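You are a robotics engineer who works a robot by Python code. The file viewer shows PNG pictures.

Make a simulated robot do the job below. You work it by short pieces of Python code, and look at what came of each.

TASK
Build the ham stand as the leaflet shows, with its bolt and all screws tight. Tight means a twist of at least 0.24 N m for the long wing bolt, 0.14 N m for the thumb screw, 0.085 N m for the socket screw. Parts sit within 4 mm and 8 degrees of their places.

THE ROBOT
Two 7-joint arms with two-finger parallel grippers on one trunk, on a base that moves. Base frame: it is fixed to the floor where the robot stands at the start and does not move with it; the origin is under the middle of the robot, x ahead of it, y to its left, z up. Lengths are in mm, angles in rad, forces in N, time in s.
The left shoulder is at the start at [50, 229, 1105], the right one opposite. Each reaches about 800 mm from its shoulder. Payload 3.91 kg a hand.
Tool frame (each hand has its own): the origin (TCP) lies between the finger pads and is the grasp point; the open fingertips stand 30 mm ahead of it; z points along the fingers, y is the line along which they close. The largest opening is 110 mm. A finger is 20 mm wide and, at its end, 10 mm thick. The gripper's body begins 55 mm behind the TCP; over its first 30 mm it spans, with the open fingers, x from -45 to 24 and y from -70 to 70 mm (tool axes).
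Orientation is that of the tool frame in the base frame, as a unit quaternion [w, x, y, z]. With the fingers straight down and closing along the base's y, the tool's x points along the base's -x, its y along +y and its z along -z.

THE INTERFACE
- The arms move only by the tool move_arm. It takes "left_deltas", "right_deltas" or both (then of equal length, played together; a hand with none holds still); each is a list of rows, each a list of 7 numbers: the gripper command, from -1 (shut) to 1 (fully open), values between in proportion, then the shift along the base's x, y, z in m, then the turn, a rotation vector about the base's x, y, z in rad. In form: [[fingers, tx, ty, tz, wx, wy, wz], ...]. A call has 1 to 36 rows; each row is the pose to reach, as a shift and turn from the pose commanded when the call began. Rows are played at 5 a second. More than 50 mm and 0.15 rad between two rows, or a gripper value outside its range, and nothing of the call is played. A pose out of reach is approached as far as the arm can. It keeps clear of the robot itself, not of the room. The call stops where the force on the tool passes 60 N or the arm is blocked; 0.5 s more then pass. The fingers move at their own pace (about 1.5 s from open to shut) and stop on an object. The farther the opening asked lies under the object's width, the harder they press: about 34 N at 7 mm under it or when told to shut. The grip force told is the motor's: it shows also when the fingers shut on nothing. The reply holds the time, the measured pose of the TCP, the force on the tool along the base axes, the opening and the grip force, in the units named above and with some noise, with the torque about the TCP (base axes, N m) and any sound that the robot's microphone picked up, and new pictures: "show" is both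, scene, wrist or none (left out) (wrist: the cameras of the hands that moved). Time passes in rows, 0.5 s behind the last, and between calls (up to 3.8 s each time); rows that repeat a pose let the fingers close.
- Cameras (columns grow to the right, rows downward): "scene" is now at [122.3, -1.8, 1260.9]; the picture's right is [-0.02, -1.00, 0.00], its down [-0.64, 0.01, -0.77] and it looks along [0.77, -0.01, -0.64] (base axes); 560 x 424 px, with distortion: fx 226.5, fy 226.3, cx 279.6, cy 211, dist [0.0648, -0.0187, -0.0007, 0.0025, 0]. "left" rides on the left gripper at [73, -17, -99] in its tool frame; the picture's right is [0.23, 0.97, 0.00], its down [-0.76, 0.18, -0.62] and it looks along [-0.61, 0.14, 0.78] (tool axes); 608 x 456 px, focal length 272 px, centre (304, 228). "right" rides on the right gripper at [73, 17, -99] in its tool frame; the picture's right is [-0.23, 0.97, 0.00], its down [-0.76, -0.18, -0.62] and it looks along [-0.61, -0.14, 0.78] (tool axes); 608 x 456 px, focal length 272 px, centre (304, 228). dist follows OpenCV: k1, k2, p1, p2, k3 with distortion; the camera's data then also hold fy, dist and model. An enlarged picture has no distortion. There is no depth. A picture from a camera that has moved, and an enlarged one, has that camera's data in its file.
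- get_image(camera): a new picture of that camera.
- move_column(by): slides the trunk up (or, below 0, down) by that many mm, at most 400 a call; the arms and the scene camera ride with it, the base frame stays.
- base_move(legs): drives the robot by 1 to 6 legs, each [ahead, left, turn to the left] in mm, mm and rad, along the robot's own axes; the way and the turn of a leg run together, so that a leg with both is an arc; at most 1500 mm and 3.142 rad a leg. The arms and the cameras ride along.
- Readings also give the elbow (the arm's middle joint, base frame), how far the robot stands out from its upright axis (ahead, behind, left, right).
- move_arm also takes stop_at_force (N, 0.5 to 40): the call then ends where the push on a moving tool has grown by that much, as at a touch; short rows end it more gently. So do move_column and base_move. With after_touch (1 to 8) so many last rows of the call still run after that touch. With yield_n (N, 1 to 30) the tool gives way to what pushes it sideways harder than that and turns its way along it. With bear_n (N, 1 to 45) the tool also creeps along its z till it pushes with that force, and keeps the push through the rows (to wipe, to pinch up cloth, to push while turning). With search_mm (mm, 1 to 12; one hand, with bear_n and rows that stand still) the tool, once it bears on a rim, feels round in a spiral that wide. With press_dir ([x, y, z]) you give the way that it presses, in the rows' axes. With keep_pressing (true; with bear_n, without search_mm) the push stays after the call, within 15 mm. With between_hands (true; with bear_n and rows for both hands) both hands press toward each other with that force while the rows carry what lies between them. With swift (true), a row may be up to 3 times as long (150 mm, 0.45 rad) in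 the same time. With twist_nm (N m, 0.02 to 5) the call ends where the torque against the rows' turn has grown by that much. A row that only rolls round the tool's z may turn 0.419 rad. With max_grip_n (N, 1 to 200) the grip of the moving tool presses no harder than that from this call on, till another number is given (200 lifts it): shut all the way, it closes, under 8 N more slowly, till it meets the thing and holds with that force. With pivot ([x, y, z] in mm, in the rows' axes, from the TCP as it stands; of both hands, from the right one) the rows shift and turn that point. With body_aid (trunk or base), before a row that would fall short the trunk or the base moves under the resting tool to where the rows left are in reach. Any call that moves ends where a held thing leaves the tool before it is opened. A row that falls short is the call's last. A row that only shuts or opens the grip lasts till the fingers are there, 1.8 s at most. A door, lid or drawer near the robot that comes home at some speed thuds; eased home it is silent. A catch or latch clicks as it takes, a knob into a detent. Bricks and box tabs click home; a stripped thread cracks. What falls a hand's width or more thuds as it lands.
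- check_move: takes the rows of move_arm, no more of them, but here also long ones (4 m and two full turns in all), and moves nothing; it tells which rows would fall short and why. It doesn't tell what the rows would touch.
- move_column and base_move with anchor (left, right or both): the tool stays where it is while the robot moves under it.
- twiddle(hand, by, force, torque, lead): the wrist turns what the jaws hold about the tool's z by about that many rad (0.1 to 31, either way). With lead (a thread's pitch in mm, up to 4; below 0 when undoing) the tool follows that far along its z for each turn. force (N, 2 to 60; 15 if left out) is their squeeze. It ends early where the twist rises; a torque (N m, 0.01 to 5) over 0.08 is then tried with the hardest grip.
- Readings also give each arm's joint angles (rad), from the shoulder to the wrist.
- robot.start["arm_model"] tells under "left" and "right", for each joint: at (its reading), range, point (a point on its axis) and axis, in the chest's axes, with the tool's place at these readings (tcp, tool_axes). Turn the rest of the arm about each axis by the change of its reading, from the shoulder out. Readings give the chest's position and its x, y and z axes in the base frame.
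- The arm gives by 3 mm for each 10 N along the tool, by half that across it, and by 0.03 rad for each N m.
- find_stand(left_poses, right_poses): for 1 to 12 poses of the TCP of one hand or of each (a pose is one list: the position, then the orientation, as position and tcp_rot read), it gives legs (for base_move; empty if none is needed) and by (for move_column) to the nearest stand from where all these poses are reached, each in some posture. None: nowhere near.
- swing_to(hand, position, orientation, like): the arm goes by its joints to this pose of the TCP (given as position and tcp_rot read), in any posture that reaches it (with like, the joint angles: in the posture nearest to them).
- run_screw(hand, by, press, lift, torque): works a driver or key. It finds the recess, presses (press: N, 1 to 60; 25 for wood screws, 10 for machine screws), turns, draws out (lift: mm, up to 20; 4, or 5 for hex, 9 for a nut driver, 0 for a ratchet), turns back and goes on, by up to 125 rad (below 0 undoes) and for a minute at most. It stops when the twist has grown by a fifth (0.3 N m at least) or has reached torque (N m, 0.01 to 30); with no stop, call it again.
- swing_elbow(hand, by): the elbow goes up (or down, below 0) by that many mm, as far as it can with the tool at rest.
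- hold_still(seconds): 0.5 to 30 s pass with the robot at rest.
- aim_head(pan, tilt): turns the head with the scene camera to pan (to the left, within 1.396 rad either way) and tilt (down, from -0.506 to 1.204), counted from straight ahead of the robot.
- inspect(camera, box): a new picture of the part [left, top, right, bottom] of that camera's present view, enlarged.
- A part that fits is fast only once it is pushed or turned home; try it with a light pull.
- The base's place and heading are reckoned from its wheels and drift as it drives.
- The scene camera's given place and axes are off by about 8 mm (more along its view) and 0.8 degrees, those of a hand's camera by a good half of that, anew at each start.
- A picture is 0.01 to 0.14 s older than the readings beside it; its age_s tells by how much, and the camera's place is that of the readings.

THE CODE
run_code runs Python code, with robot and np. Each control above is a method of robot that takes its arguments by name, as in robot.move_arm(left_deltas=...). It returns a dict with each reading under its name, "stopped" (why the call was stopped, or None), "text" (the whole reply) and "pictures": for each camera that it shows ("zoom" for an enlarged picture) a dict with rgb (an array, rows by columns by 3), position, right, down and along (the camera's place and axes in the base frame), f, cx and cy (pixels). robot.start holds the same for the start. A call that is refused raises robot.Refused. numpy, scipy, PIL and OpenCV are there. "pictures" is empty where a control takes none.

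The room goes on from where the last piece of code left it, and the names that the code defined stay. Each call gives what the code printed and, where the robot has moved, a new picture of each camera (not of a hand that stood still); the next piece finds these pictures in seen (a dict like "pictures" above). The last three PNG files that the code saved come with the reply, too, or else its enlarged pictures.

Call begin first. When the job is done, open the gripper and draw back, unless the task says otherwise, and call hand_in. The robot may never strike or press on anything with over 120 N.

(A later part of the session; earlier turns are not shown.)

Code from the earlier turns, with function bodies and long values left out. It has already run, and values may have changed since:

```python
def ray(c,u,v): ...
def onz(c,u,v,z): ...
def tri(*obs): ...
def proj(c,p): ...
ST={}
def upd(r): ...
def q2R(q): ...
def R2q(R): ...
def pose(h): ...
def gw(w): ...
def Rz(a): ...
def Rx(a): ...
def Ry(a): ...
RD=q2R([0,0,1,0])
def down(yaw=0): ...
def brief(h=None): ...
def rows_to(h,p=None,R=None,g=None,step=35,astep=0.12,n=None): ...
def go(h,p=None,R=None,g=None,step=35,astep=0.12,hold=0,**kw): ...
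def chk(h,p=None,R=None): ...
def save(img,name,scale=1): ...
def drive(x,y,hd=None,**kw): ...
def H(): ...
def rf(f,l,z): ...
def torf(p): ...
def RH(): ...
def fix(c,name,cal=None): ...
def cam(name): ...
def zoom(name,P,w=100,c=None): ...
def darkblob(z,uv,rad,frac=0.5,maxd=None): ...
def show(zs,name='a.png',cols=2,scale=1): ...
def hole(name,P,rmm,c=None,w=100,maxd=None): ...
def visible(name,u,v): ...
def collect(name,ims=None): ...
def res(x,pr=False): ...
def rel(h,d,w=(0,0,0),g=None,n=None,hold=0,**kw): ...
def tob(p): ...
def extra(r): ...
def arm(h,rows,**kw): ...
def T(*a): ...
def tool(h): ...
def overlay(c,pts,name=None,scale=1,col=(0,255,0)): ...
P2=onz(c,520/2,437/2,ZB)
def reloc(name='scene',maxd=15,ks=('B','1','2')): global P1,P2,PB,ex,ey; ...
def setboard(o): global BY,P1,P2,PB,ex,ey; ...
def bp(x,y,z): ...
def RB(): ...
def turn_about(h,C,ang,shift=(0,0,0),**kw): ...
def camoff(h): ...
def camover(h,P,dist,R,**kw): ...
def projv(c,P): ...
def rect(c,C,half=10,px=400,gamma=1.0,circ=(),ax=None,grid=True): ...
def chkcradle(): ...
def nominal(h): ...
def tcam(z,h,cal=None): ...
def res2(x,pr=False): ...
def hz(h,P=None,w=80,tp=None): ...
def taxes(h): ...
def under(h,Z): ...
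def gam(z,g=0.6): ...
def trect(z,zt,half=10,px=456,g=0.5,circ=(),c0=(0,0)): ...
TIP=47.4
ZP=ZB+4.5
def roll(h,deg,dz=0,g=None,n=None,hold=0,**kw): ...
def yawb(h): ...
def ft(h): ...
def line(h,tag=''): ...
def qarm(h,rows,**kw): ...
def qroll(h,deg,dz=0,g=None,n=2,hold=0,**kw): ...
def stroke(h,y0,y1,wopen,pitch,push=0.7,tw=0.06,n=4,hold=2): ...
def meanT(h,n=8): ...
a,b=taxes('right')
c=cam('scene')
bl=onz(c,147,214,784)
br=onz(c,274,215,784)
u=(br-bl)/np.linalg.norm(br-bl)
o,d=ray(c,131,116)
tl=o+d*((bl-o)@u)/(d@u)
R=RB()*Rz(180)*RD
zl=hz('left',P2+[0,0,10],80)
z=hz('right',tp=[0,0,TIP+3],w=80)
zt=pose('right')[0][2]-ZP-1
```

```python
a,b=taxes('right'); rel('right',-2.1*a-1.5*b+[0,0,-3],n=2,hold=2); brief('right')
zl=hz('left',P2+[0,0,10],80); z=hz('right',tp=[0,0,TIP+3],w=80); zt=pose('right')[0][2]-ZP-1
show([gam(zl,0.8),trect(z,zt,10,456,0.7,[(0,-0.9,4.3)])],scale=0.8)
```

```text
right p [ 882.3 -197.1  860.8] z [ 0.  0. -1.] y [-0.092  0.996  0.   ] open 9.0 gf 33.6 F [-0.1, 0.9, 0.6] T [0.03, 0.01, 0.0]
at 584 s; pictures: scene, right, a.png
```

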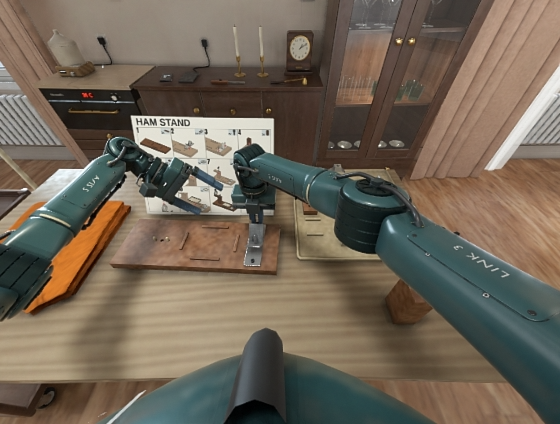

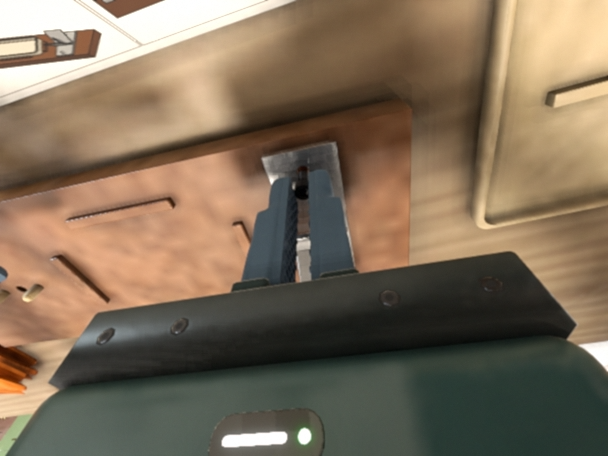

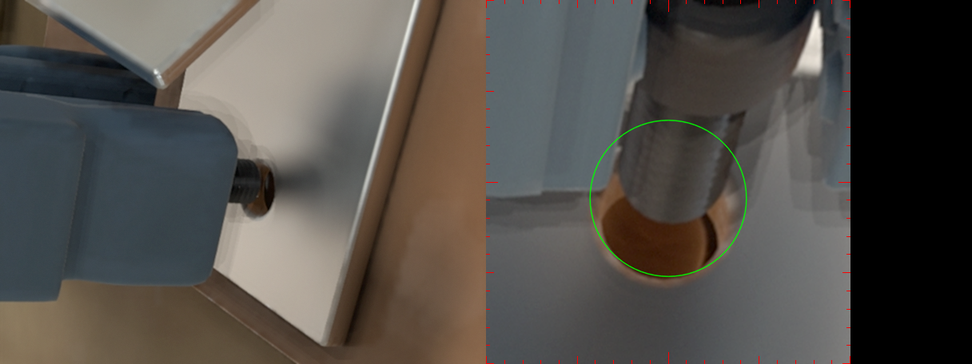

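```python
rel('right',-0.6*b,hold=1)
r=rel('right',[0,0,-20],n=25,stop_at_force=4); brief('right')
zl=hz('left',P2+[0,0,10],80); z=hz('right',tp=[0,0,28],w=80)
show([gam(zl,0.8),trect(z,25.4,10,456,circ=[(0,0,5)])],scale=0.8)
```

```text
>> ["stopped in row 18 (right hand): the force on the tool changed by as much as was asked; the commanded pose now lies on the row's line, as far along as the tool got"]
STOP: stopped in row 18 (right hand): the force on the tool changed by as much as was asked; the commanded pose now lies on the row's line, as far along as the tool got
right p [ 882.1 -196.8  847.7] z [ 0.002  0.002 -1.   ] y [-0.094  0.996  0.002] open 9.0 gf 34.4 F [0.4, -0.7, -0.5] T [-0.04, -0.01, 0.03]
STOPPED stopped in row 18 (right hand): the force on the tool changed by as much as was asked; the commanded pose now lies on the row's line, as far along as the tool got
at 589 s; pictures: scene, right, a.png
```

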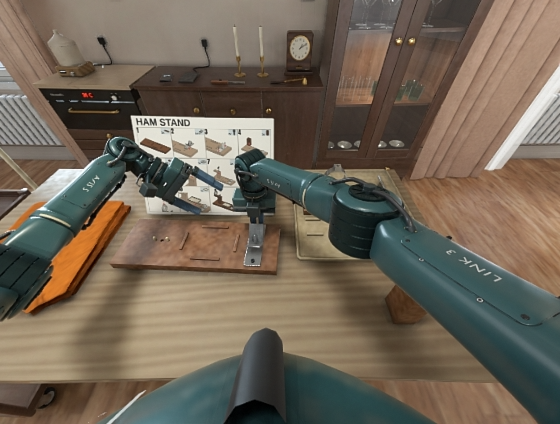

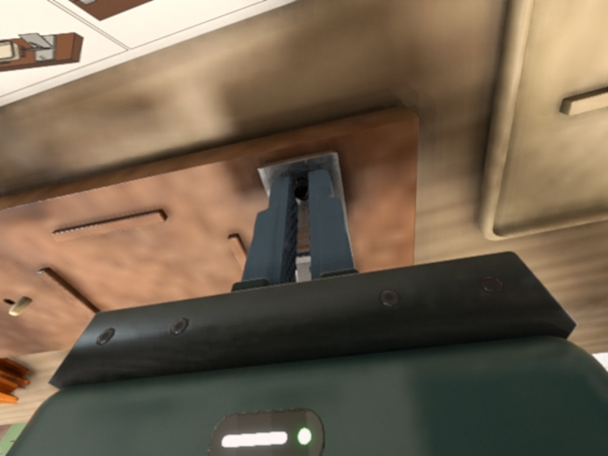

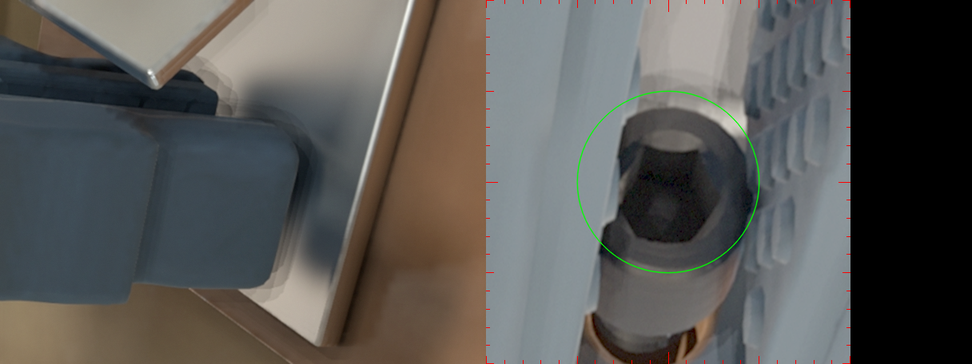

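```python
def stroke(h,y0,y1,wopen,pitch,push=0.7,tw=0.09,n=5,hold=1):
    qroll(h,0,0,g=gw(wopen),n=1)
    d=(y0-yawb(h)+180)%360-180; qroll(h,d,push,n=int(np.ceil(abs(d)/22)) or 1,hold=1)
    qroll(h,0,0,g=-1,n=1,hold=1)
    return qroll(h,y1-y0,-push+pitch*(y1-y0)/360,n=n,hold=hold,twist_nm=tw)
rel('right',[0,0,-1.5],hold=2); line('right','press')
for i in range(12):
    r=stroke('right',197,163,14.5,1.0); line('right',str(i))
    if r['stopped']: print(r['stopped']); break
zl=hz('left',P2+[0,0,10],80); z=hz('right',tp=[0,0,28],w=80)
show([gam(zl,0.8),trect(z,25.4,10,456,circ=[(0,0,5)])],scale=0.8)
```

```text
press yaw -179.9 [ 882.1 -196.8  847.7] open 9.0 F [0.4 0.5 1.4] T [ 0.02  0.02 -0.03]
0 yaw 162.8 [ 882.  -196.8  846.9] open 8.4 F [-0.5  0.3  1.2] T [-0.01  0.01  0.05]
1 yaw 163.1 [ 881.8 -196.8  846.6] open 8.9 F [ 0.2 -0.2  2.3] T [-0.02 -0.02  0.02]
2 yaw 163.2 [ 881.6 -196.8  846.9] open 8.2 F [-2.1 -0.6  2.2] T [ 0.01  0.07 -0.02]
3 yaw 162.8 [ 880.5 -196.4  847.2] open 8.9 F [0.1 0.9 3.4] T [-0.03  0.01 -0.01]
4 yaw 163.0 [ 881.3 -196.5  846.2] open 8.3 F [0.  0.6 2.1] T [ 0.   -0.02  0.03]
5 yaw 163.0 [ 881.5 -196.8  845.9] open 8.8 F [0.2 1.  2.1] T [ 0.04 -0.03  0.01]
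6 yaw 162.9 [ 881.  -196.5  847. ] open 8.4 F [-0.1  1.3  3.2] T [ 0.02  0.02 -0.02]
7 yaw 163.1 [ 881.  -196.2  847. ] open 8.2 F [-2.3  0.7  3. ] T [-0.02  0.06  0.03]
8 yaw 163.0 [ 880.7 -194.5  845.2] open 8.8 F [0.  1.6 3.3] T [-0.02 -0.02 -0.02]
9 yaw 162.9 [ 880.4 -196.   846.4] open 8.0 F [-2.   0.6  2.5] T [0.01 0.05 0.01]
10 yaw 163.2 [ 881.2 -196.8  846.3] open 8.6 F [-1.3  1.5  1.6] T [-0.03  0.03  0.05]
11 yaw 163.1 [ 882.1 -196.9  846.6] open 8.6 F [0.4 1.4 2.7] T [ 0.04 -0.05  0.  ]
at 633 s; pictures: scene, right, a.png
```

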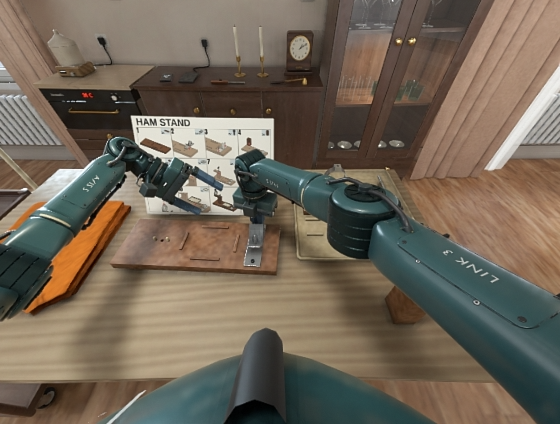

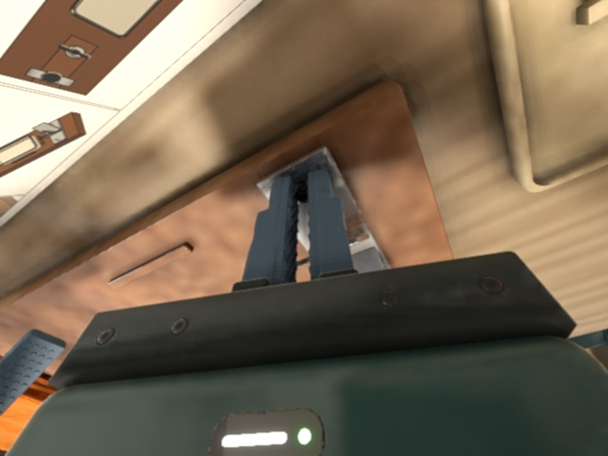

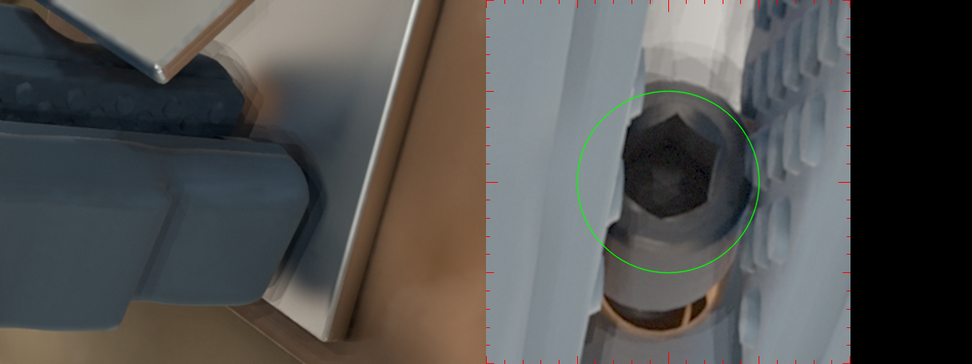

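```python
for i in range(5):
    r=stroke('right',197,163,14.5,0.5); line('right',str(i))
    if r['stopped']: print(r['stopped']); break
z0=hz('right',tp=[0,0,28],w=80)
rel('right',[0,0,2],hold=3); line('right','pull')
z=hz('right',tp=[0,0,28],w=80)
rel('right',[0,0,-2],hold=3); line('right','back')
show([trect(z0,25.4,10,456,circ=[(0,0,5)]),trect(z,25.4,10,456,circ=[(0,0,5)])],scale=0.8)
```

```text
0 yaw 162.8 [ 881.6 -195.5  846.4] open 8.8 F [1.1 2.6 3.9] T [ 0.05 -0.02  0.03]
1 yaw 162.9 [ 881.9 -195.5  846.2] open 8.7 F [0.2 2.4 0.1] T [ 0.02 -0.02  0.01]
2 yaw 162.8 [ 881.4 -197.2  846.3] open 8.3 F [0.1 1.2 1.5] T [ 0.02 -0.01  0.03]
3 yaw 163.0 [ 882.  -197.4  847. ] open 8.7 F [1.  2.7 2. ] T [-0.01 -0.02  0.01]
4 yaw 162.5 [ 881.7 -196.6  846. ] open 8.5 F [1.4 2.  2.6] T [ 0.07 -0.05  0.01]
pull yaw 162.5 [ 881.7 -196.6  846. ] open 8.5 F [-0.2  1.3 -1.5] T [0.07 0.01 0.03]
back yaw 162.7 [ 881.7 -196.6  846. ] open 8.5 F [-0.7  3.5 -0.5] T [ 0.1  -0.01 -0.01]
at 653 s; pictures: scene, a.png
```

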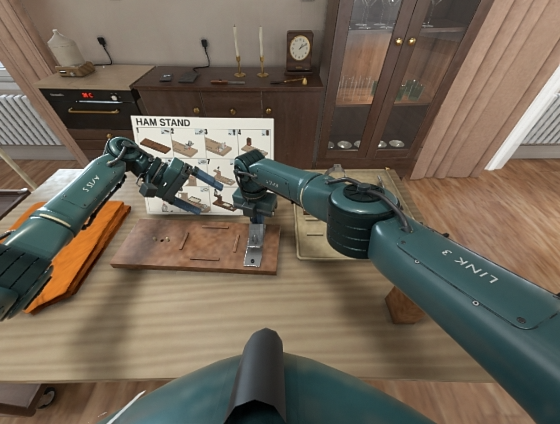

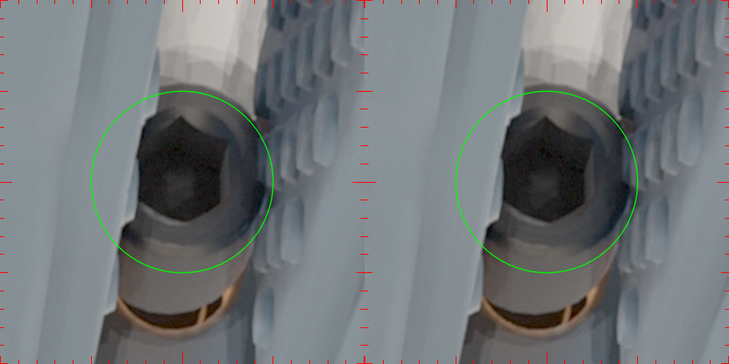

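```python
rel('right',[0,0.4,0],hold=1)
for i in range(18):
    r=stroke('right',197,163,14.5,0.8,push=0.3); line('right',str(i))
    if r['stopped']: print(r['stopped']); break
    if ft('right')[0][2]>5: break
zl=hz('left',P2+[0,0,10],80); z=hz('right',tp=[0,0,28],w=80)
show([gam(zl,0.8),trect(z,25.4,10,456,circ=[(0,0,5)])],scale=0.8)
```

```text
0 yaw 163.4 [ 882.6 -195.2  845.8] open 8.7 F [-0.5  0.1  0.1] T [0.01 0.02 0.03]
1 yaw 162.7 [ 882.7 -195.2  845.6] open 8.3 F [ 1.1 -0.2 -0.3] T [-0.08 -0.01 -0.01]
2 yaw 163.5 [ 881.1 -195.9  845.3] open 8.8 F [0.1 0.9 0.4] T [-0.01  0.04  0.01]
3 yaw 162.7 [ 881.4 -195.9  845.2] open 8.5 F [-0.2 -0.5  0. ] T [-0.01  0.01  0.01]
4 yaw 163.1 [ 881.4 -197.6  845. ] open 8.5 F [-0.4  0.9 -0.2] T [-0.02  0.01 -0.01]
5 yaw 163.0 [ 881.  -195.5  845.3] open 8.6 F [0.  1.  0.8] T [ 0.01  0.02 -0.02]
6 yaw 163.1 [ 881.3 -196.4  845.6] open 8.4 F [ 0.3  0.  -0.2] T [0.05 0.01 0.01]
7 yaw 162.8 [ 880.3 -195.8  846.9] open 9.0 F [0.8 1.7 2.1] T [ 0.03 -0.03 -0.04]
8 yaw 162.4 [ 881.3 -195.4  844.6] open 8.7 F [0.4 0.5 2.9] T [-0.02 -0.01  0.06]
9 yaw 163.5 [ 881.  -196.3  844.9] open 8.8 F [-1.   0.1 -0.5] T [0.05 0.05 0.01]
10 yaw 163.0 [ 882.6 -197.5  844.2] open 8.6 F [-0.7 -0.5  0.4] T [ 0.    0.01 -0.01]
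11 yaw 163.0 [ 881.7 -196.7  844.8] open 8.5 F [0.6 1.2 1.2] T [-0.04 -0.01  0.  ]
12 yaw 163.1 [ 882.4 -197.1  844.6] open 8.6 F [ 0.5  0.4 -0.1] T [-0.05 -0.01 -0.02]
13 yaw 162.8 [ 882.1 -196.9  844.6] open 8.4 F [-0.4  0.6  0.4] T [-0.01  0.03  0.01]
14 yaw 163.0 [ 882.1 -196.9  844.9] open 8.7 F [ 0.6  1.2 -0.7] T [ 0.    0.   -0.01]
15 yaw 162.9 [ 881.9 -196.   843.6] open 8.3 F [-0.2  0.1  0. ] T [ 0.02  0.06 -0.01]
16 yaw 163.1 [ 881.7 -196.7  844.3] open 8.5 F [ 0.3  0.4 -0.2] T [ 0.03  0.03 -0.03]
17 yaw 163.0 [ 882.  -196.7  844. ] open 8.8 F [0.9 0.1 0.5] T [-0.07  0.04 -0.02]
at 719 s; pictures: scene, a.png
```

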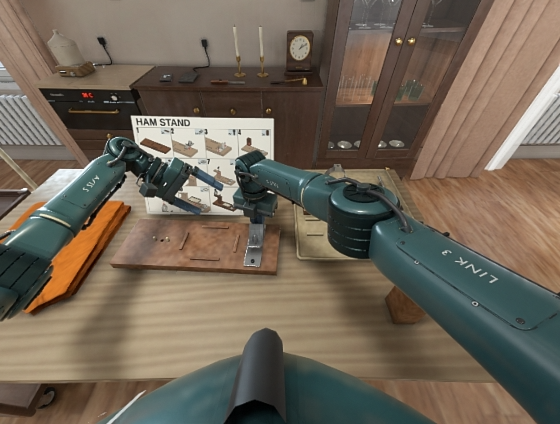

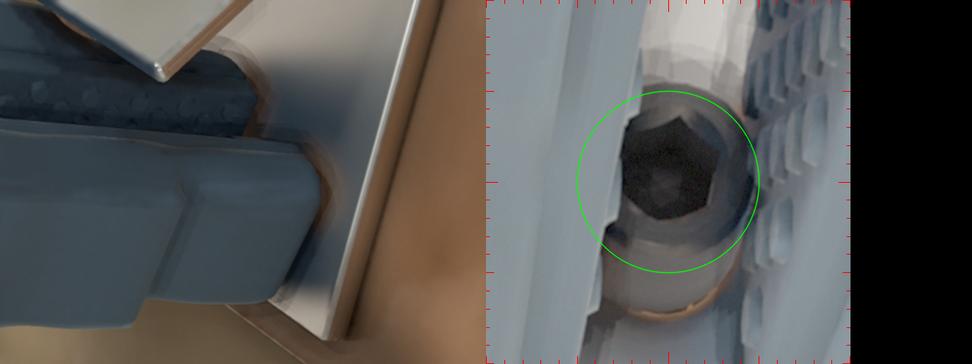

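```python
for i in range(22):
    r=stroke('right',197,163,14.5,0.6,push=0.1,tw=0.08)
    if i%3==0 or r['stopped']: line('right',str(i))
    if r['stopped']: print(r['stopped']); break
    if ft('right')[0][2]>5: break
qroll('right',0,0,g=gw(14.5),n=1); qroll('right',(197-yawb('right')+180)%360-180,0,n=2,hold=1); qroll('right',0,0,g=-1,n=1,hold=2)
za=hz('right',tp=[0,0,28],w=60)
r=qroll('right',-30,0,n=6,hold=0); line('right')
zb=hz('right',tp=[0,0,28],w=60)
show([trect(za,25.4,8,456),trect(zb,25.4,8,456)],scale=0.8)
```

```text
0 yaw 163.0 [ 880.5 -195.9  843.9] open 8.7 F [1.5 0.4 0.2] T [-0.01  0.02  0.04]
3 yaw 162.8 [ 880.8 -196.3  844. ] open 8.6 F [ 0.1  2.4 -1.3] T [-0.01  0.03  0.02]
6 yaw 163.1 [ 883.  -196.6  842.1] open 8.3 F [-0.8  0.3  0. ] T [-0.05 -0.01 -0.01]
7 yaw 165.8 [ 882.3 -195.7  843.1] open 8.9 F [-0.6 -0.5  0.4] T [0.02 0.05 0.02]
stopped in row 6 (right hand): the torque grew by the amount asked; the commanded pose is now the measured one
 yaw 167.4 [ 882.1 -195.7  843.2] open 8.6 F [-0.6  0.1  0.3] T [-0.01  0.04  0.08]
at 757 s; pictures: scene, right, a.png
```

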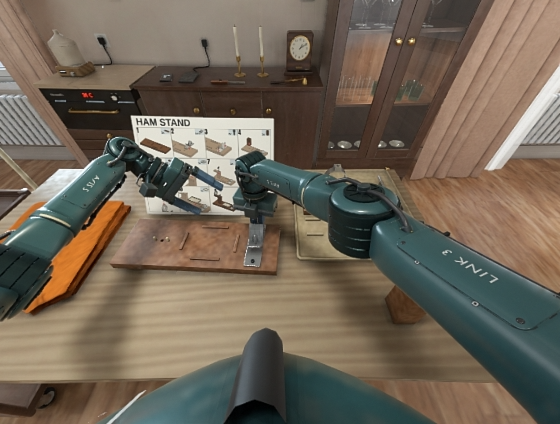

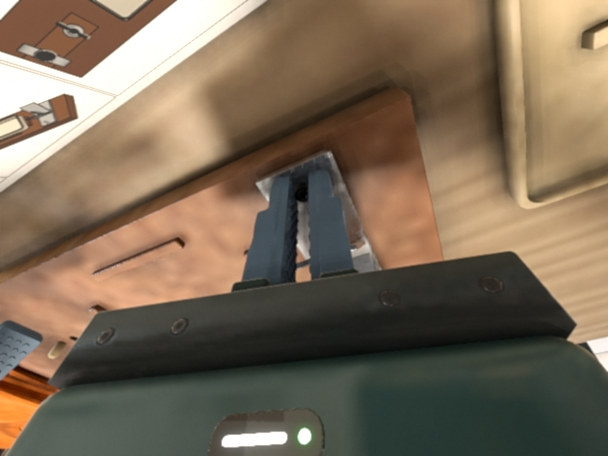

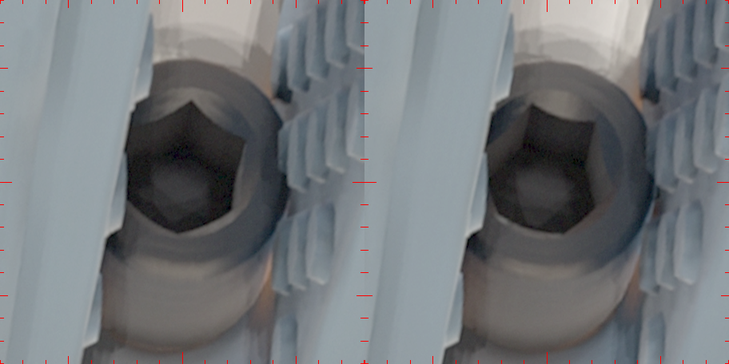

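```python
qroll('right',0,0,g=gw(15),n=1); qroll('right',(180-yawb('right')+180)%360-180,0,n=2,hold=1); rel('right',[0,0,80],n=5)
go('left',rf(380,330,1020),RH()*RD)
go('right',bp(270,0,130)); roll('right',180,n=14)
go('right',rf(470,-150,980),RH()*RD,g=gw(80)); go('right',rf(490,-370,960),RH()*RD,hold=2)
PK=rf(540,-370,790)
za=hz('right',PK,200); save(gam(za,0.8),'a.png',1.6)
zs=zoom('scene',PK,70); save(zs['rgb'],'b.png',1.6)
```

```text
at 770 s; pictures: scene, right, left, a.png, b.png
```

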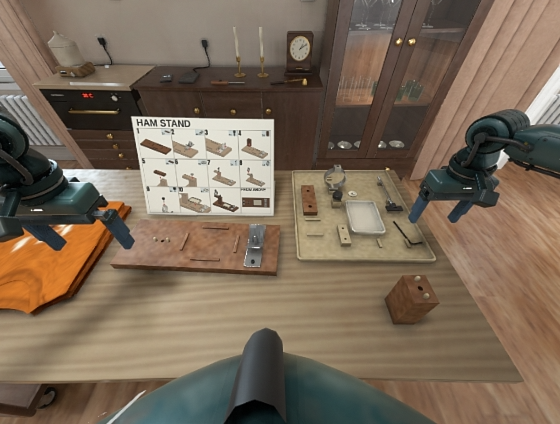

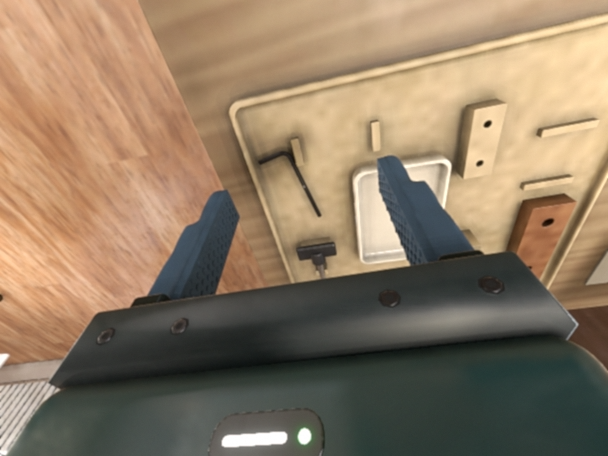

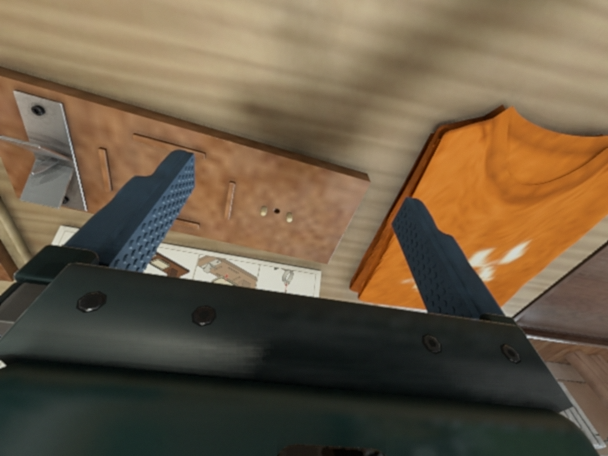

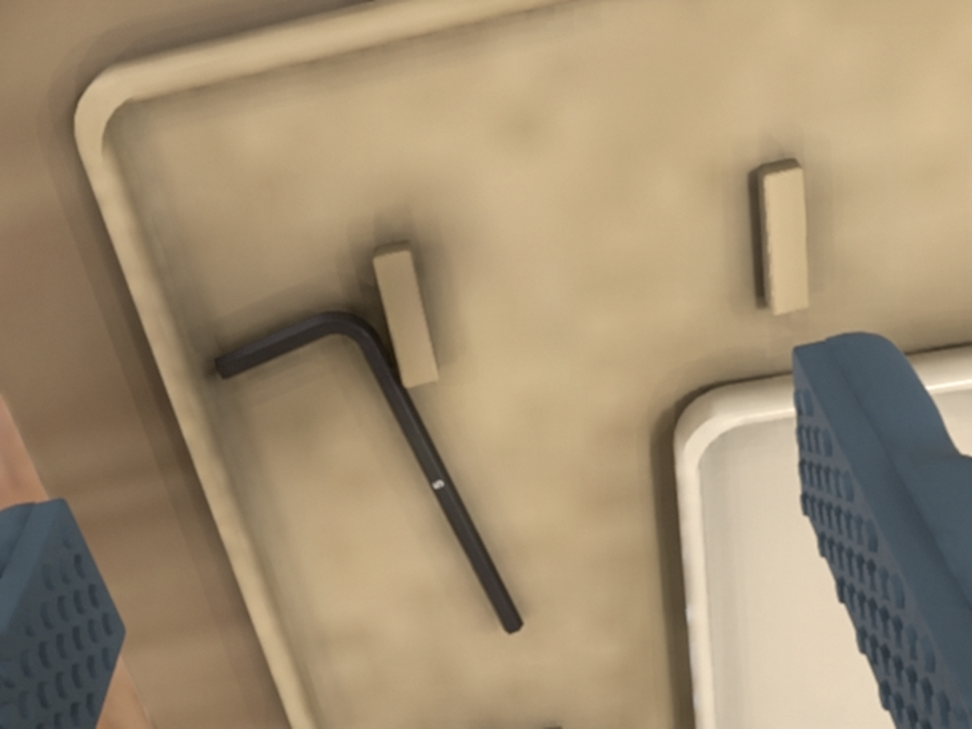

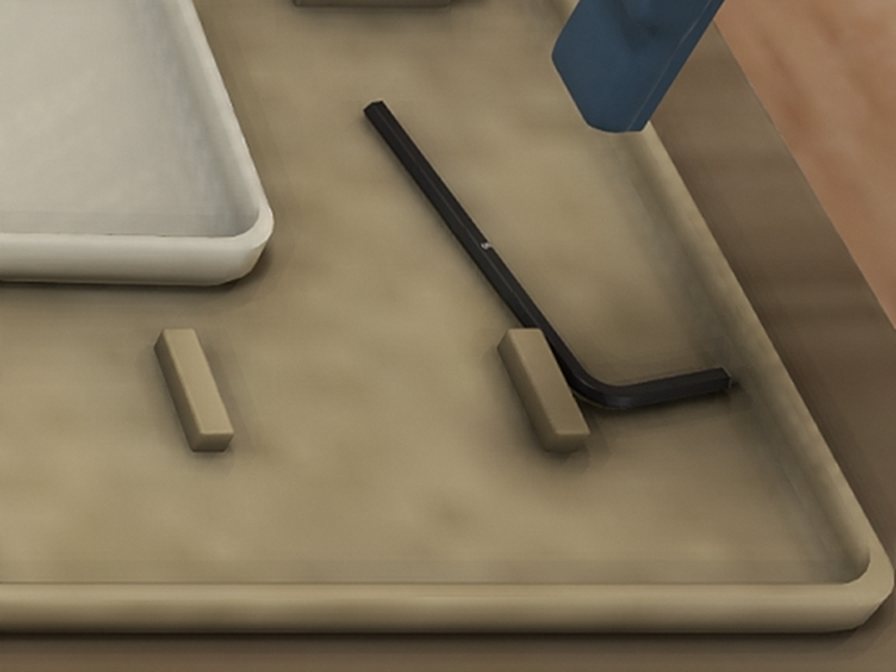

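```python
K={}
for k,(p,q) in {'tip':((514,628),(373,107)),'short':((219,367),(728,378)),'mark':((439,485),(485,246))}.items():
    P,e=T((za,1.6,p),(zs,1.6,q)); K[k]=onz(za,p[0]/1.6,p[1]/1.6,789.5); print(k,torf(P),e,torf(K[k]))
K['long0']=onz(za,385/1.6,375/1.6,789.5); K['short0']=onz(za,305/1.6,329/1.6,789.5)
u=K['tip']-K['long0']; u/=np.linalg.norm(u); cor=K['tip']+u*((K['short0']-K['tip'])@u)
print('len',np.linalg.norm(cor-K['tip']),np.linalg.norm(K['short']-cor),'dir',np.degrees(np.arctan2(u[1],u[0])-H())%360)
KY=np.degrees(np.arctan2(u[1],u[0])); RK=Rz(KY)*RD; PKG=cor+u*60
KEY0=dict(cor=cor.copy(),u=u.copy(),grip=PKG.copy(),rob=list(ST['robot x, y, heading']))
go('right',np.r_[PKG[:2],880],RK,g=gw(16)); go('right',np.r_[PKG[:2],830],RK,hold=2); brief('right')
z=hz('right',tp=[15,0,40],w=200); zt=pose('right')[0][2]-790
show([gam(z,0.8),trect(z,zt,40,456,0.8,c0=(25,0))])
```

```text
tip [ 611.996 -377.037  788.252] [0.436 0.436] [ 611.617 -376.85   789.5  ]
short [ 526.793 -427.607  790.12 ] [0.517 0.517] [ 527.516 -427.527  789.5  ]
mark [ 565.902 -386.587  790.347] [0.604 0.604] [ 567.02  -386.506  789.5  ]
len 92.65992163574062 32.64194525612386 dir 11.654901843577402
  >> ['right hand out of reach, approached as far as the arm can: row 4 (row 4: joint 7 at its end (1 is at the shoulder); short by 27.0 mm and 0.052 rad)']
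  >> ['right hand out of reach, approached as far as the arm can: row 1 (row 1: joint 7 at its end (1 is at the shoulder); short by 21.0 mm and 0.017 rad)']
right p [817.4 233.7 895.7] z [-0.001  0.004 -1.   ] y [ 0.304 -0.953 -0.004] open 16.1 gf 0.1 F [-0.1, -0.4, 0.0] T [-0.01, -0.01, -0.03]
at 772 s; pictures: scene, right, a.png
```

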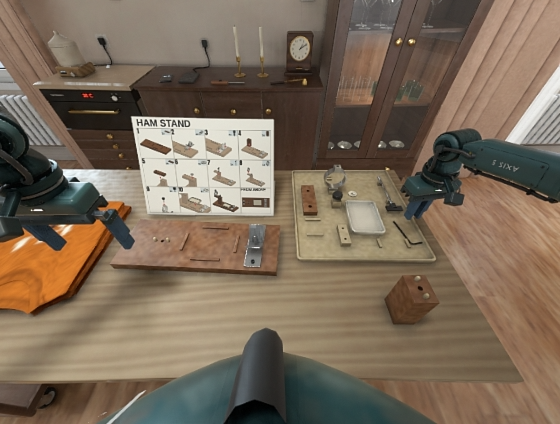

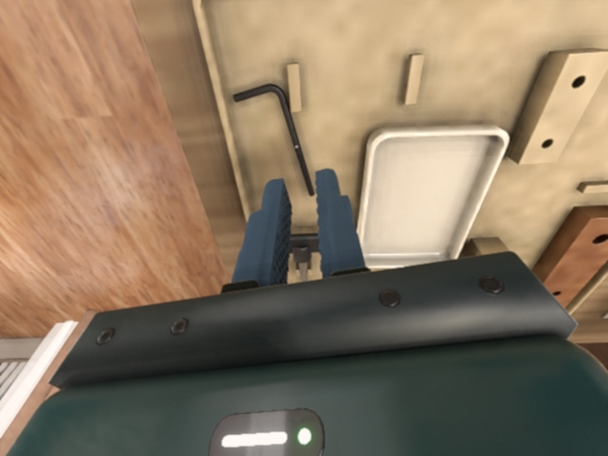

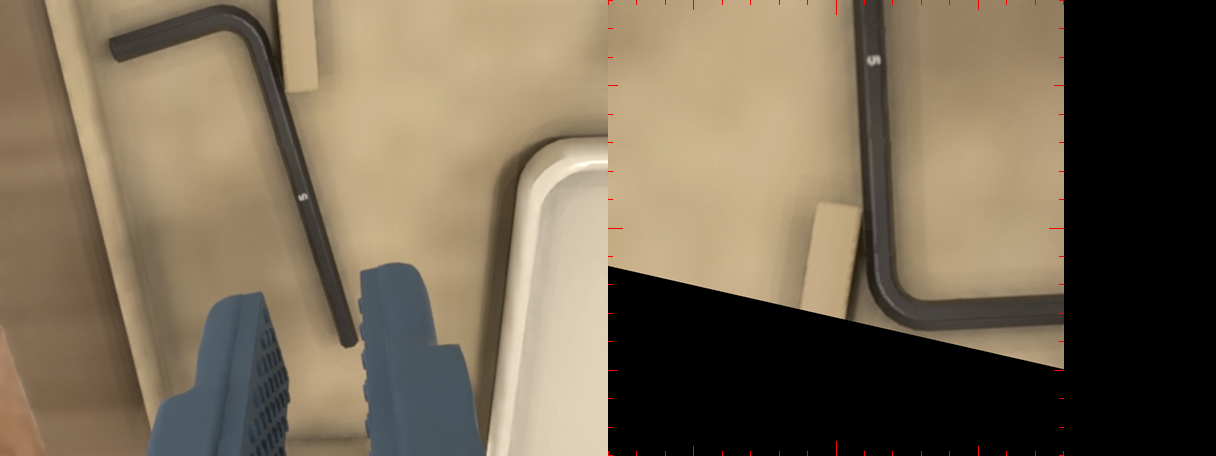

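```python
go('right',rf(480,-300,1000),RH()*RD)
r=upd(robot.base_move(legs=[[0,-150,0]])); print(extra(r),ST['robot x, y, heading'])
go('right',np.r_[PKG[:2],900],RK,g=gw(16)); go('right',np.r_[PKG[:2],845],RK,hold=2); brief('right'); print(ST['right_joint angles'])
z=hz('right',tp=[20,0,55],w=200); zt=pose('right')[0][2]-790
show([gam(z,0.8),trect(z,zt,50,456,0.8,c0=(20,0))])
```

```text
[] [1404.0, 98.3, -2.979]
right p [798.8 233.9 844.7] z [-0.001  0.004 -1.   ] y [ 0.36  -0.933 -0.004] open 16.1 gf 0.0 F [-1.4, -0.3, 0.1] T [0.03, 0.0, -0.04]
[1.326, 0.513, -1.667, 1.038, -1.655, 1.279, -2.798]
at 778 s; pictures: scene, right, left, a.png
```

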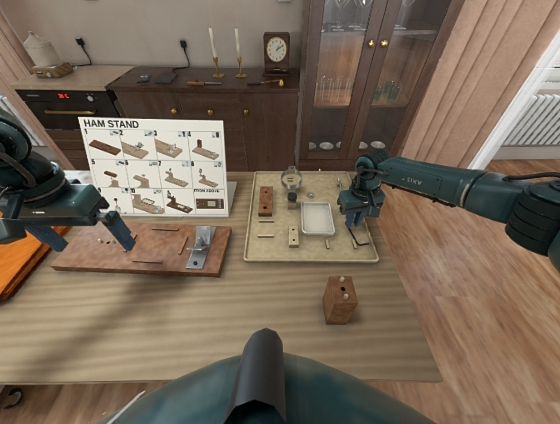

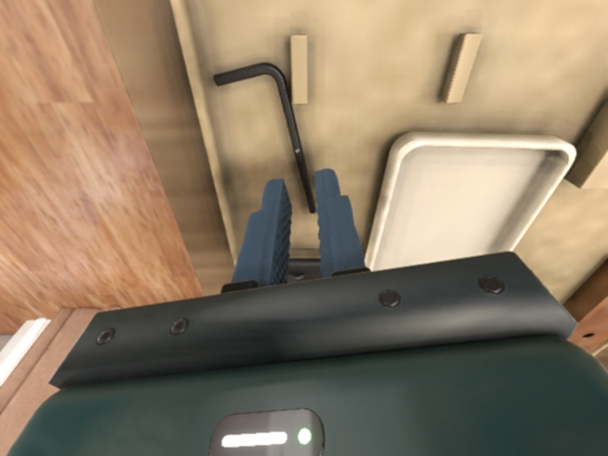

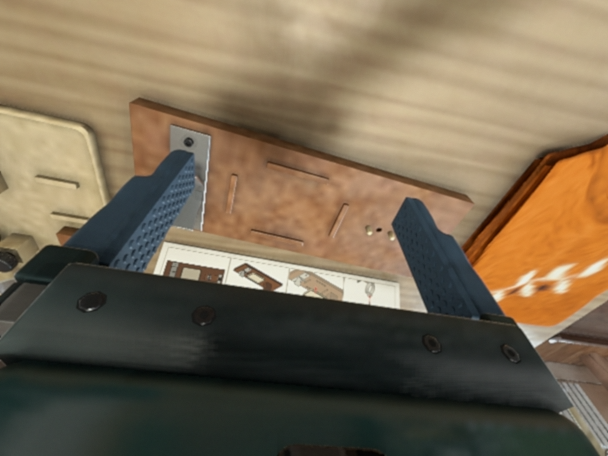

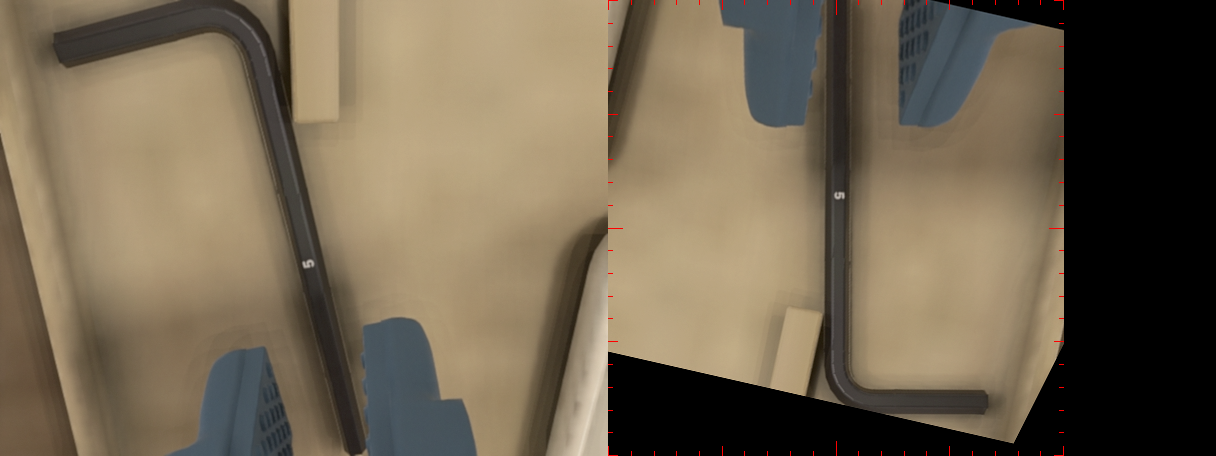

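```python
rel('right',[0,0,-21],n=3,stop_at_force=4)
r=rel('right',[0,0,-12],n=24,stop_at_force=3); brief('right'); KEY0['tcp']=pose('right')[0].copy(); KEY0['R']=pose('right')[1]
rel('right',[0,0,0.2],hold=1)
rel('right',[0,0,0],g=gw(9),hold=1); rel('right',[0,0,0],g=-1,hold=2); brief('right')
z0=hz('right',tp=[20,0,28],w=220)
rel('right',[0,0,30],n=5,hold=2); brief('right')
z=hz('right',tp=[20,0,28],w=220)
show([gam(z0,0.8),gam(z,0.8)])
```

```text
>> ["stopped in row 21 (right hand): the force on the tool changed by as much as was asked; the commanded pose now lies on the row's line, as far along as the tool got"]
STOP: stopped in row 21 (right hand): the force on the tool changed by as much as was asked; the commanded pose now lies on the row's line, as far along as the tool got
right p [799.4 234.1 815.9] z [-0.001  0.004 -1.   ] y [ 0.358 -0.934 -0.004] open 16.1 gf 0.2 F [0.2, 0.6, 0.4] T [0.03, -0.02, 0.03]
STOPPED stopped in row 21 (right hand): the force on the tool changed by as much as was asked; the commanded pose now lies on the row's line, as far along as the tool got
right p [799.3 234.3 816. ] z [-0.001  0.004 -1.   ] y [ 0.36  -0.933 -0.004] open 4.7 gf 34.4 F [0.6, 0.5, 0.1] T [0.07, 0.0, 0.06]
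right p [800.  233.9 846.6] z [-0.001  0.004 -1.   ] y [ 0.358 -0.934 -0.004] open 4.7 gf 34.6 F [-0.5, 0.2, 0.5] T [0.01, 0.01, 0.03]
at 787 s; pictures: scene, right, a.png
```

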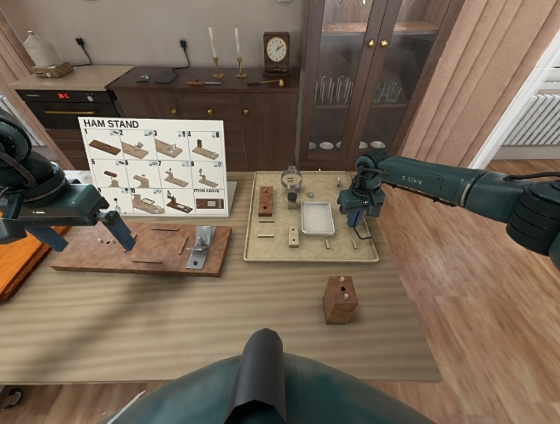

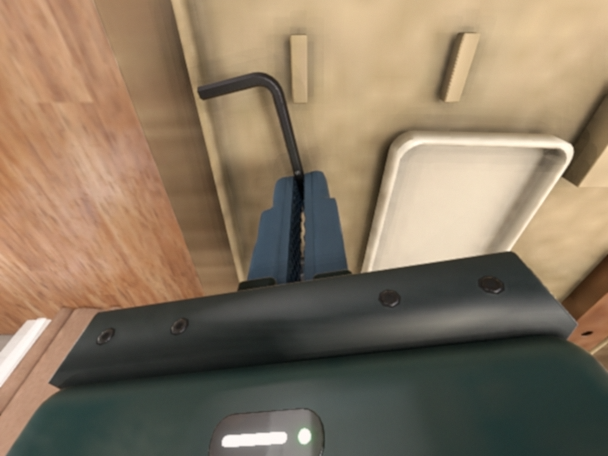

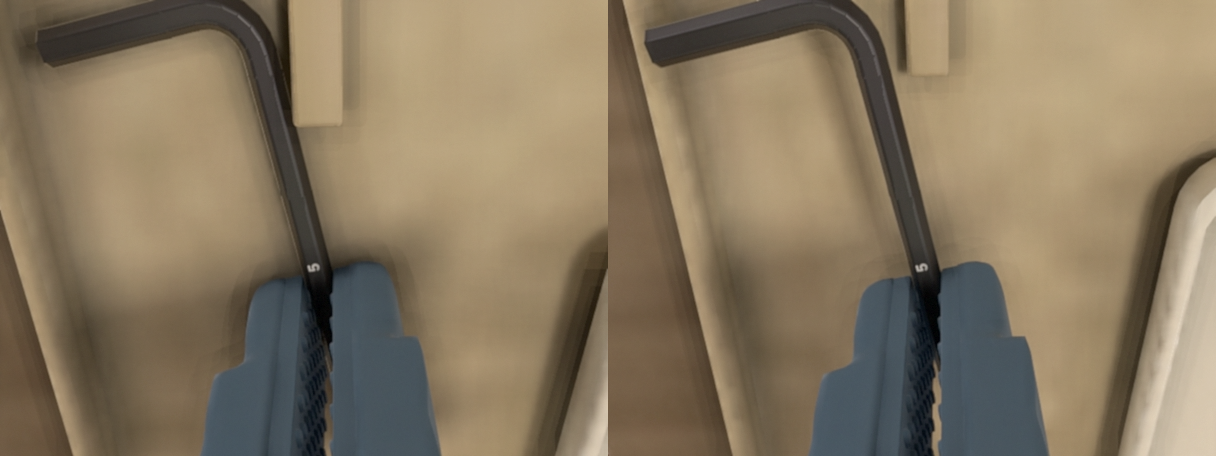

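```python
rel('right',[0,0,150])
COR=rf(440,20,985); Rr=RH()*Rz(-65)*RD; Rl=RH()*Rz(25)*Rx(-90)*RD
pr=COR-Rr.apply([58,0,27.5]); dirk=Rl.apply([0,0,1])
pl=COR-dirk*(8+70)
chk('right',pr,Rr); chk('left',pl,Rl)
```

```text
every row is in reach
every row is in reach
at 789 s; pictures: scene, right
```

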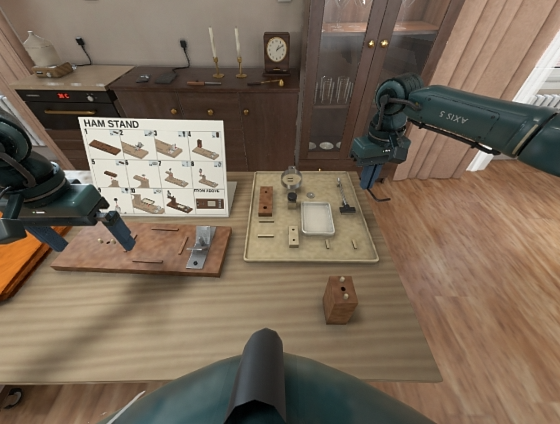

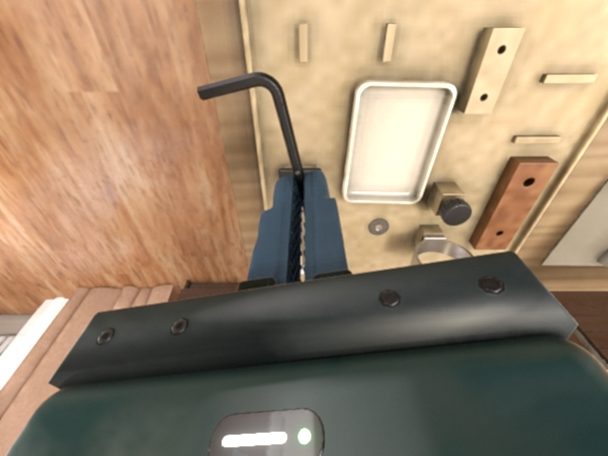

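```python
go('right',pr,Rr,hold=1); go('left',pl-dirk*40,Rl,g=gw(30)); go('left',pl+dirk*25,Rl,hold=2); brief(); print(ST['left_joint angles'],ST['right_joint angles'])
zl=hz('left',COR+dirk*20,220); zr=hz('right',tp=[50,0,28],w=240)
tr=tool('right')
show([overlay(zl,[tr([58,0,27.5]),tr([58,-33,27.5]),tr([-34.5,0,27.5]),tr([10,0,27.5])]),gam(zr,0.8)])
```

```text
left p [1005.   -36.7  984.6] z [-0.566  0.824  0.004] y [ 0.     0.004 -1.   ] open 29.9 gf 0.1 F [0.6, -0.6, -0.3] T [-0.01, 0.0, -0.06]
right p [ 939.    56.1 1013.5] z [-0.    -0.004 -1.   ] y [-0.825 -0.566  0.003] open 4.7 gf 33.9 F [-0.1, 0.1, -0.2] T [0.0, 0.03, -0.01]
[0.093, 0.646, -0.468, 2.023, -1.258, 0.52, -2.78] [1.581, 0.333, -1.566, 1.569, -1.56, 1.573, -0.773]
at 796 s; pictures: scene, right, left, a.png
```

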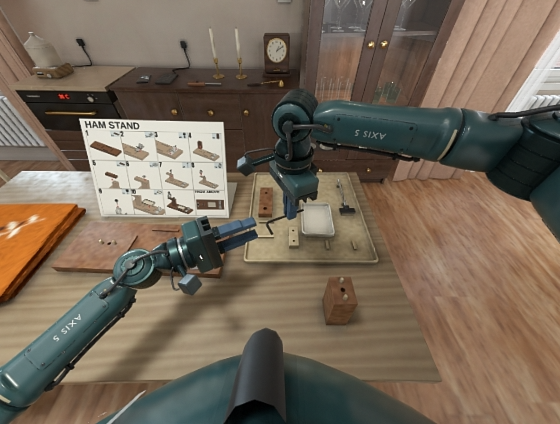

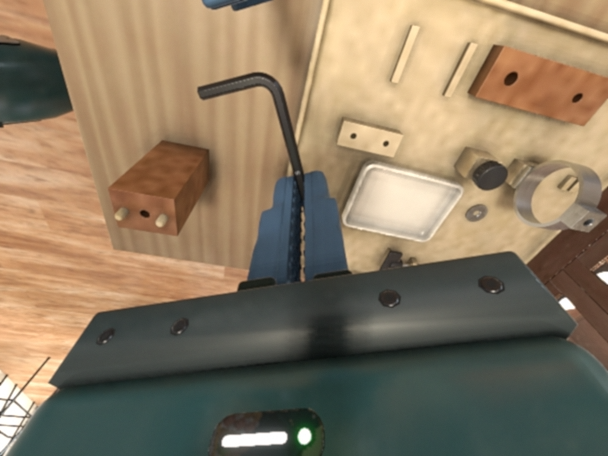

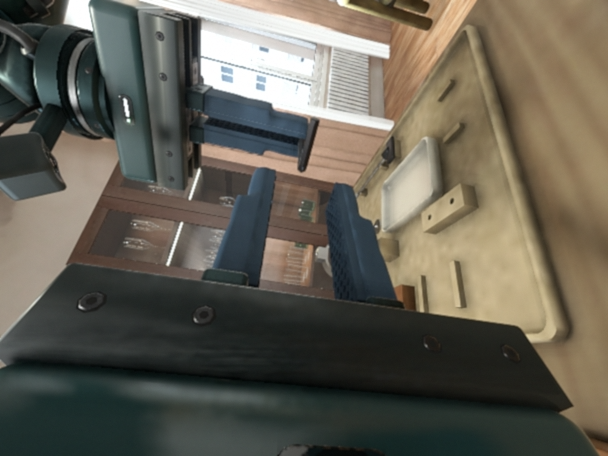

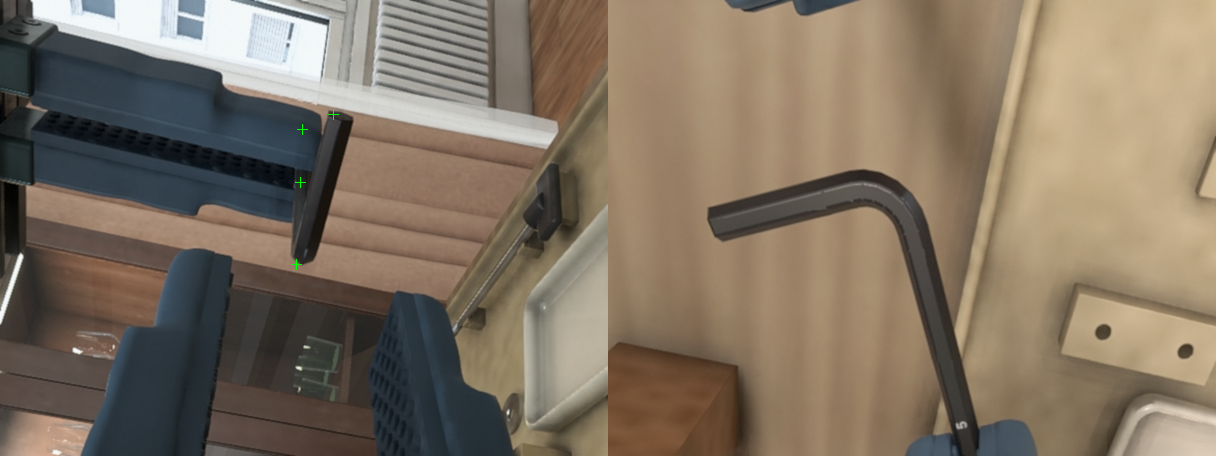

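```python
print(torf(ST['left_elbow']))
rel('left',dirk*45+[0,0,-1.2],n=6,hold=2,stop_at_force=4); brief()
zl=hz('left',tp=[8,0,25],w=160); zr=hz('right',tp=[45,0,28],w=200)
tl=tool('left')
show([overlay(zl,[tl([0,0,8]),tl([33,0,8]),tl([0,0,50]),tl([0,0,30])]),overlay(zr,[tl([0,-15,30]),tl([10,-15,30]),tl([-10,-15,30]),tl([0,0,30]),tl([0,0,50])])])
```

```text
[ 88.663 410.765 947.9  ]
left p [978.6   0.5 983.9] z [-0.568  0.823  0.005] y [-0.     0.006 -1.   ] open 29.9 gf 0.1 F [0.1, 0.1, -0.3] T [-0.02, 0.02, 0.03]
right p [ 938.9   56.3 1013.4] z [-0.    -0.004 -1.   ] y [-0.825 -0.566  0.003] open 4.7 gf 33.5 F [1.0, 0.5, -0.2] T [-0.02, 0.03, 0.0]
at 798 s; pictures: scene, left, a.png
```

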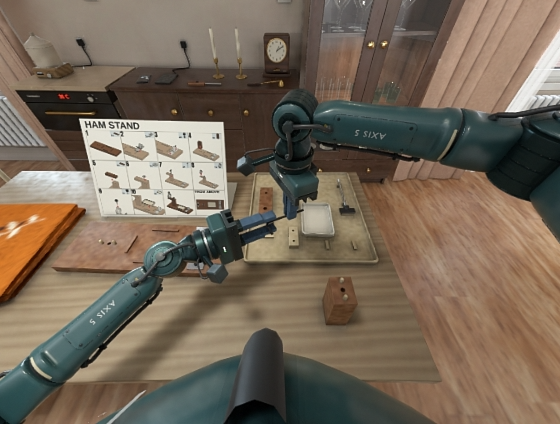

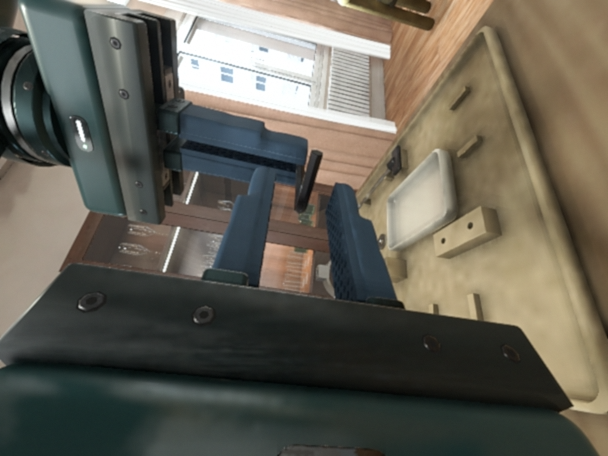

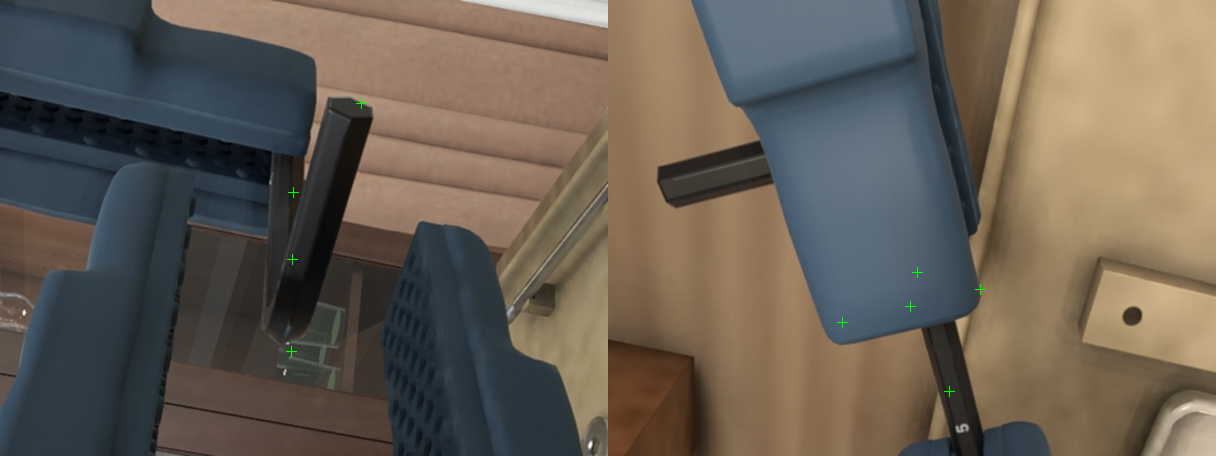

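```python
rel('left',[0,0,1.0],hold=1)
rel('left',[0,0,0],g=gw(10),hold=1); rel('left',[0,0,0],g=-1,hold=2); brief()
HO=dict(l=pose('left'),r=pose('right'),rob=list(ST['robot x, y, heading']))
z0=hz('right',tp=[35,0,28],w=200)
rel('right',[0,0,0],g=gw(25),hold=2); rel('right',[0,0,35],n=3,hold=1); brief()
zl=hz('left',tp=[8,0,45],w=200); zr=hz('right',tp=[20,0,62],w=240)
tl=tool('left')
show([overlay(zl,[tl([0,0,8]),tl([33,0,8]),tl([0,0,100.6]),tl([0,0,30])]),overlay(zr,[tl([0,0,30]),tl([0,0,100.6])])])
```

```text
left p [978.6   0.3 984.1] z [-0.568  0.823  0.005] y [-0.     0.006 -1.   ] open 4.2 gf 34.0 F [0.1, -0.2, -0.8] T [0.02, -0.01, -0.01]
right p [ 938.8   56.3 1013.3] z [-0.    -0.004 -1.   ] y [-0.825 -0.566  0.003] open 4.7 gf 34.1 F [0.9, -0.3, -0.3] T [-0.02, 0.02, -0.01]
left p [978.7   0.3 984. ] z [-0.568  0.823  0.005] y [-0.     0.006 -1.   ] open 4.2 gf 34.1 F [-0.4, 0.2, 0.6] T [-0.01, 0.03, -0.02]
right p [ 939.8   55.6 1047.4] z [-0.    -0.004 -1.   ] y [-0.825 -0.566  0.003] open 24.4 gf 0.1 F [0.0, -0.5, 0.5] T [0.01, 0.0, 0.06]
at 803 s; pictures: scene, right, left, a.png
```

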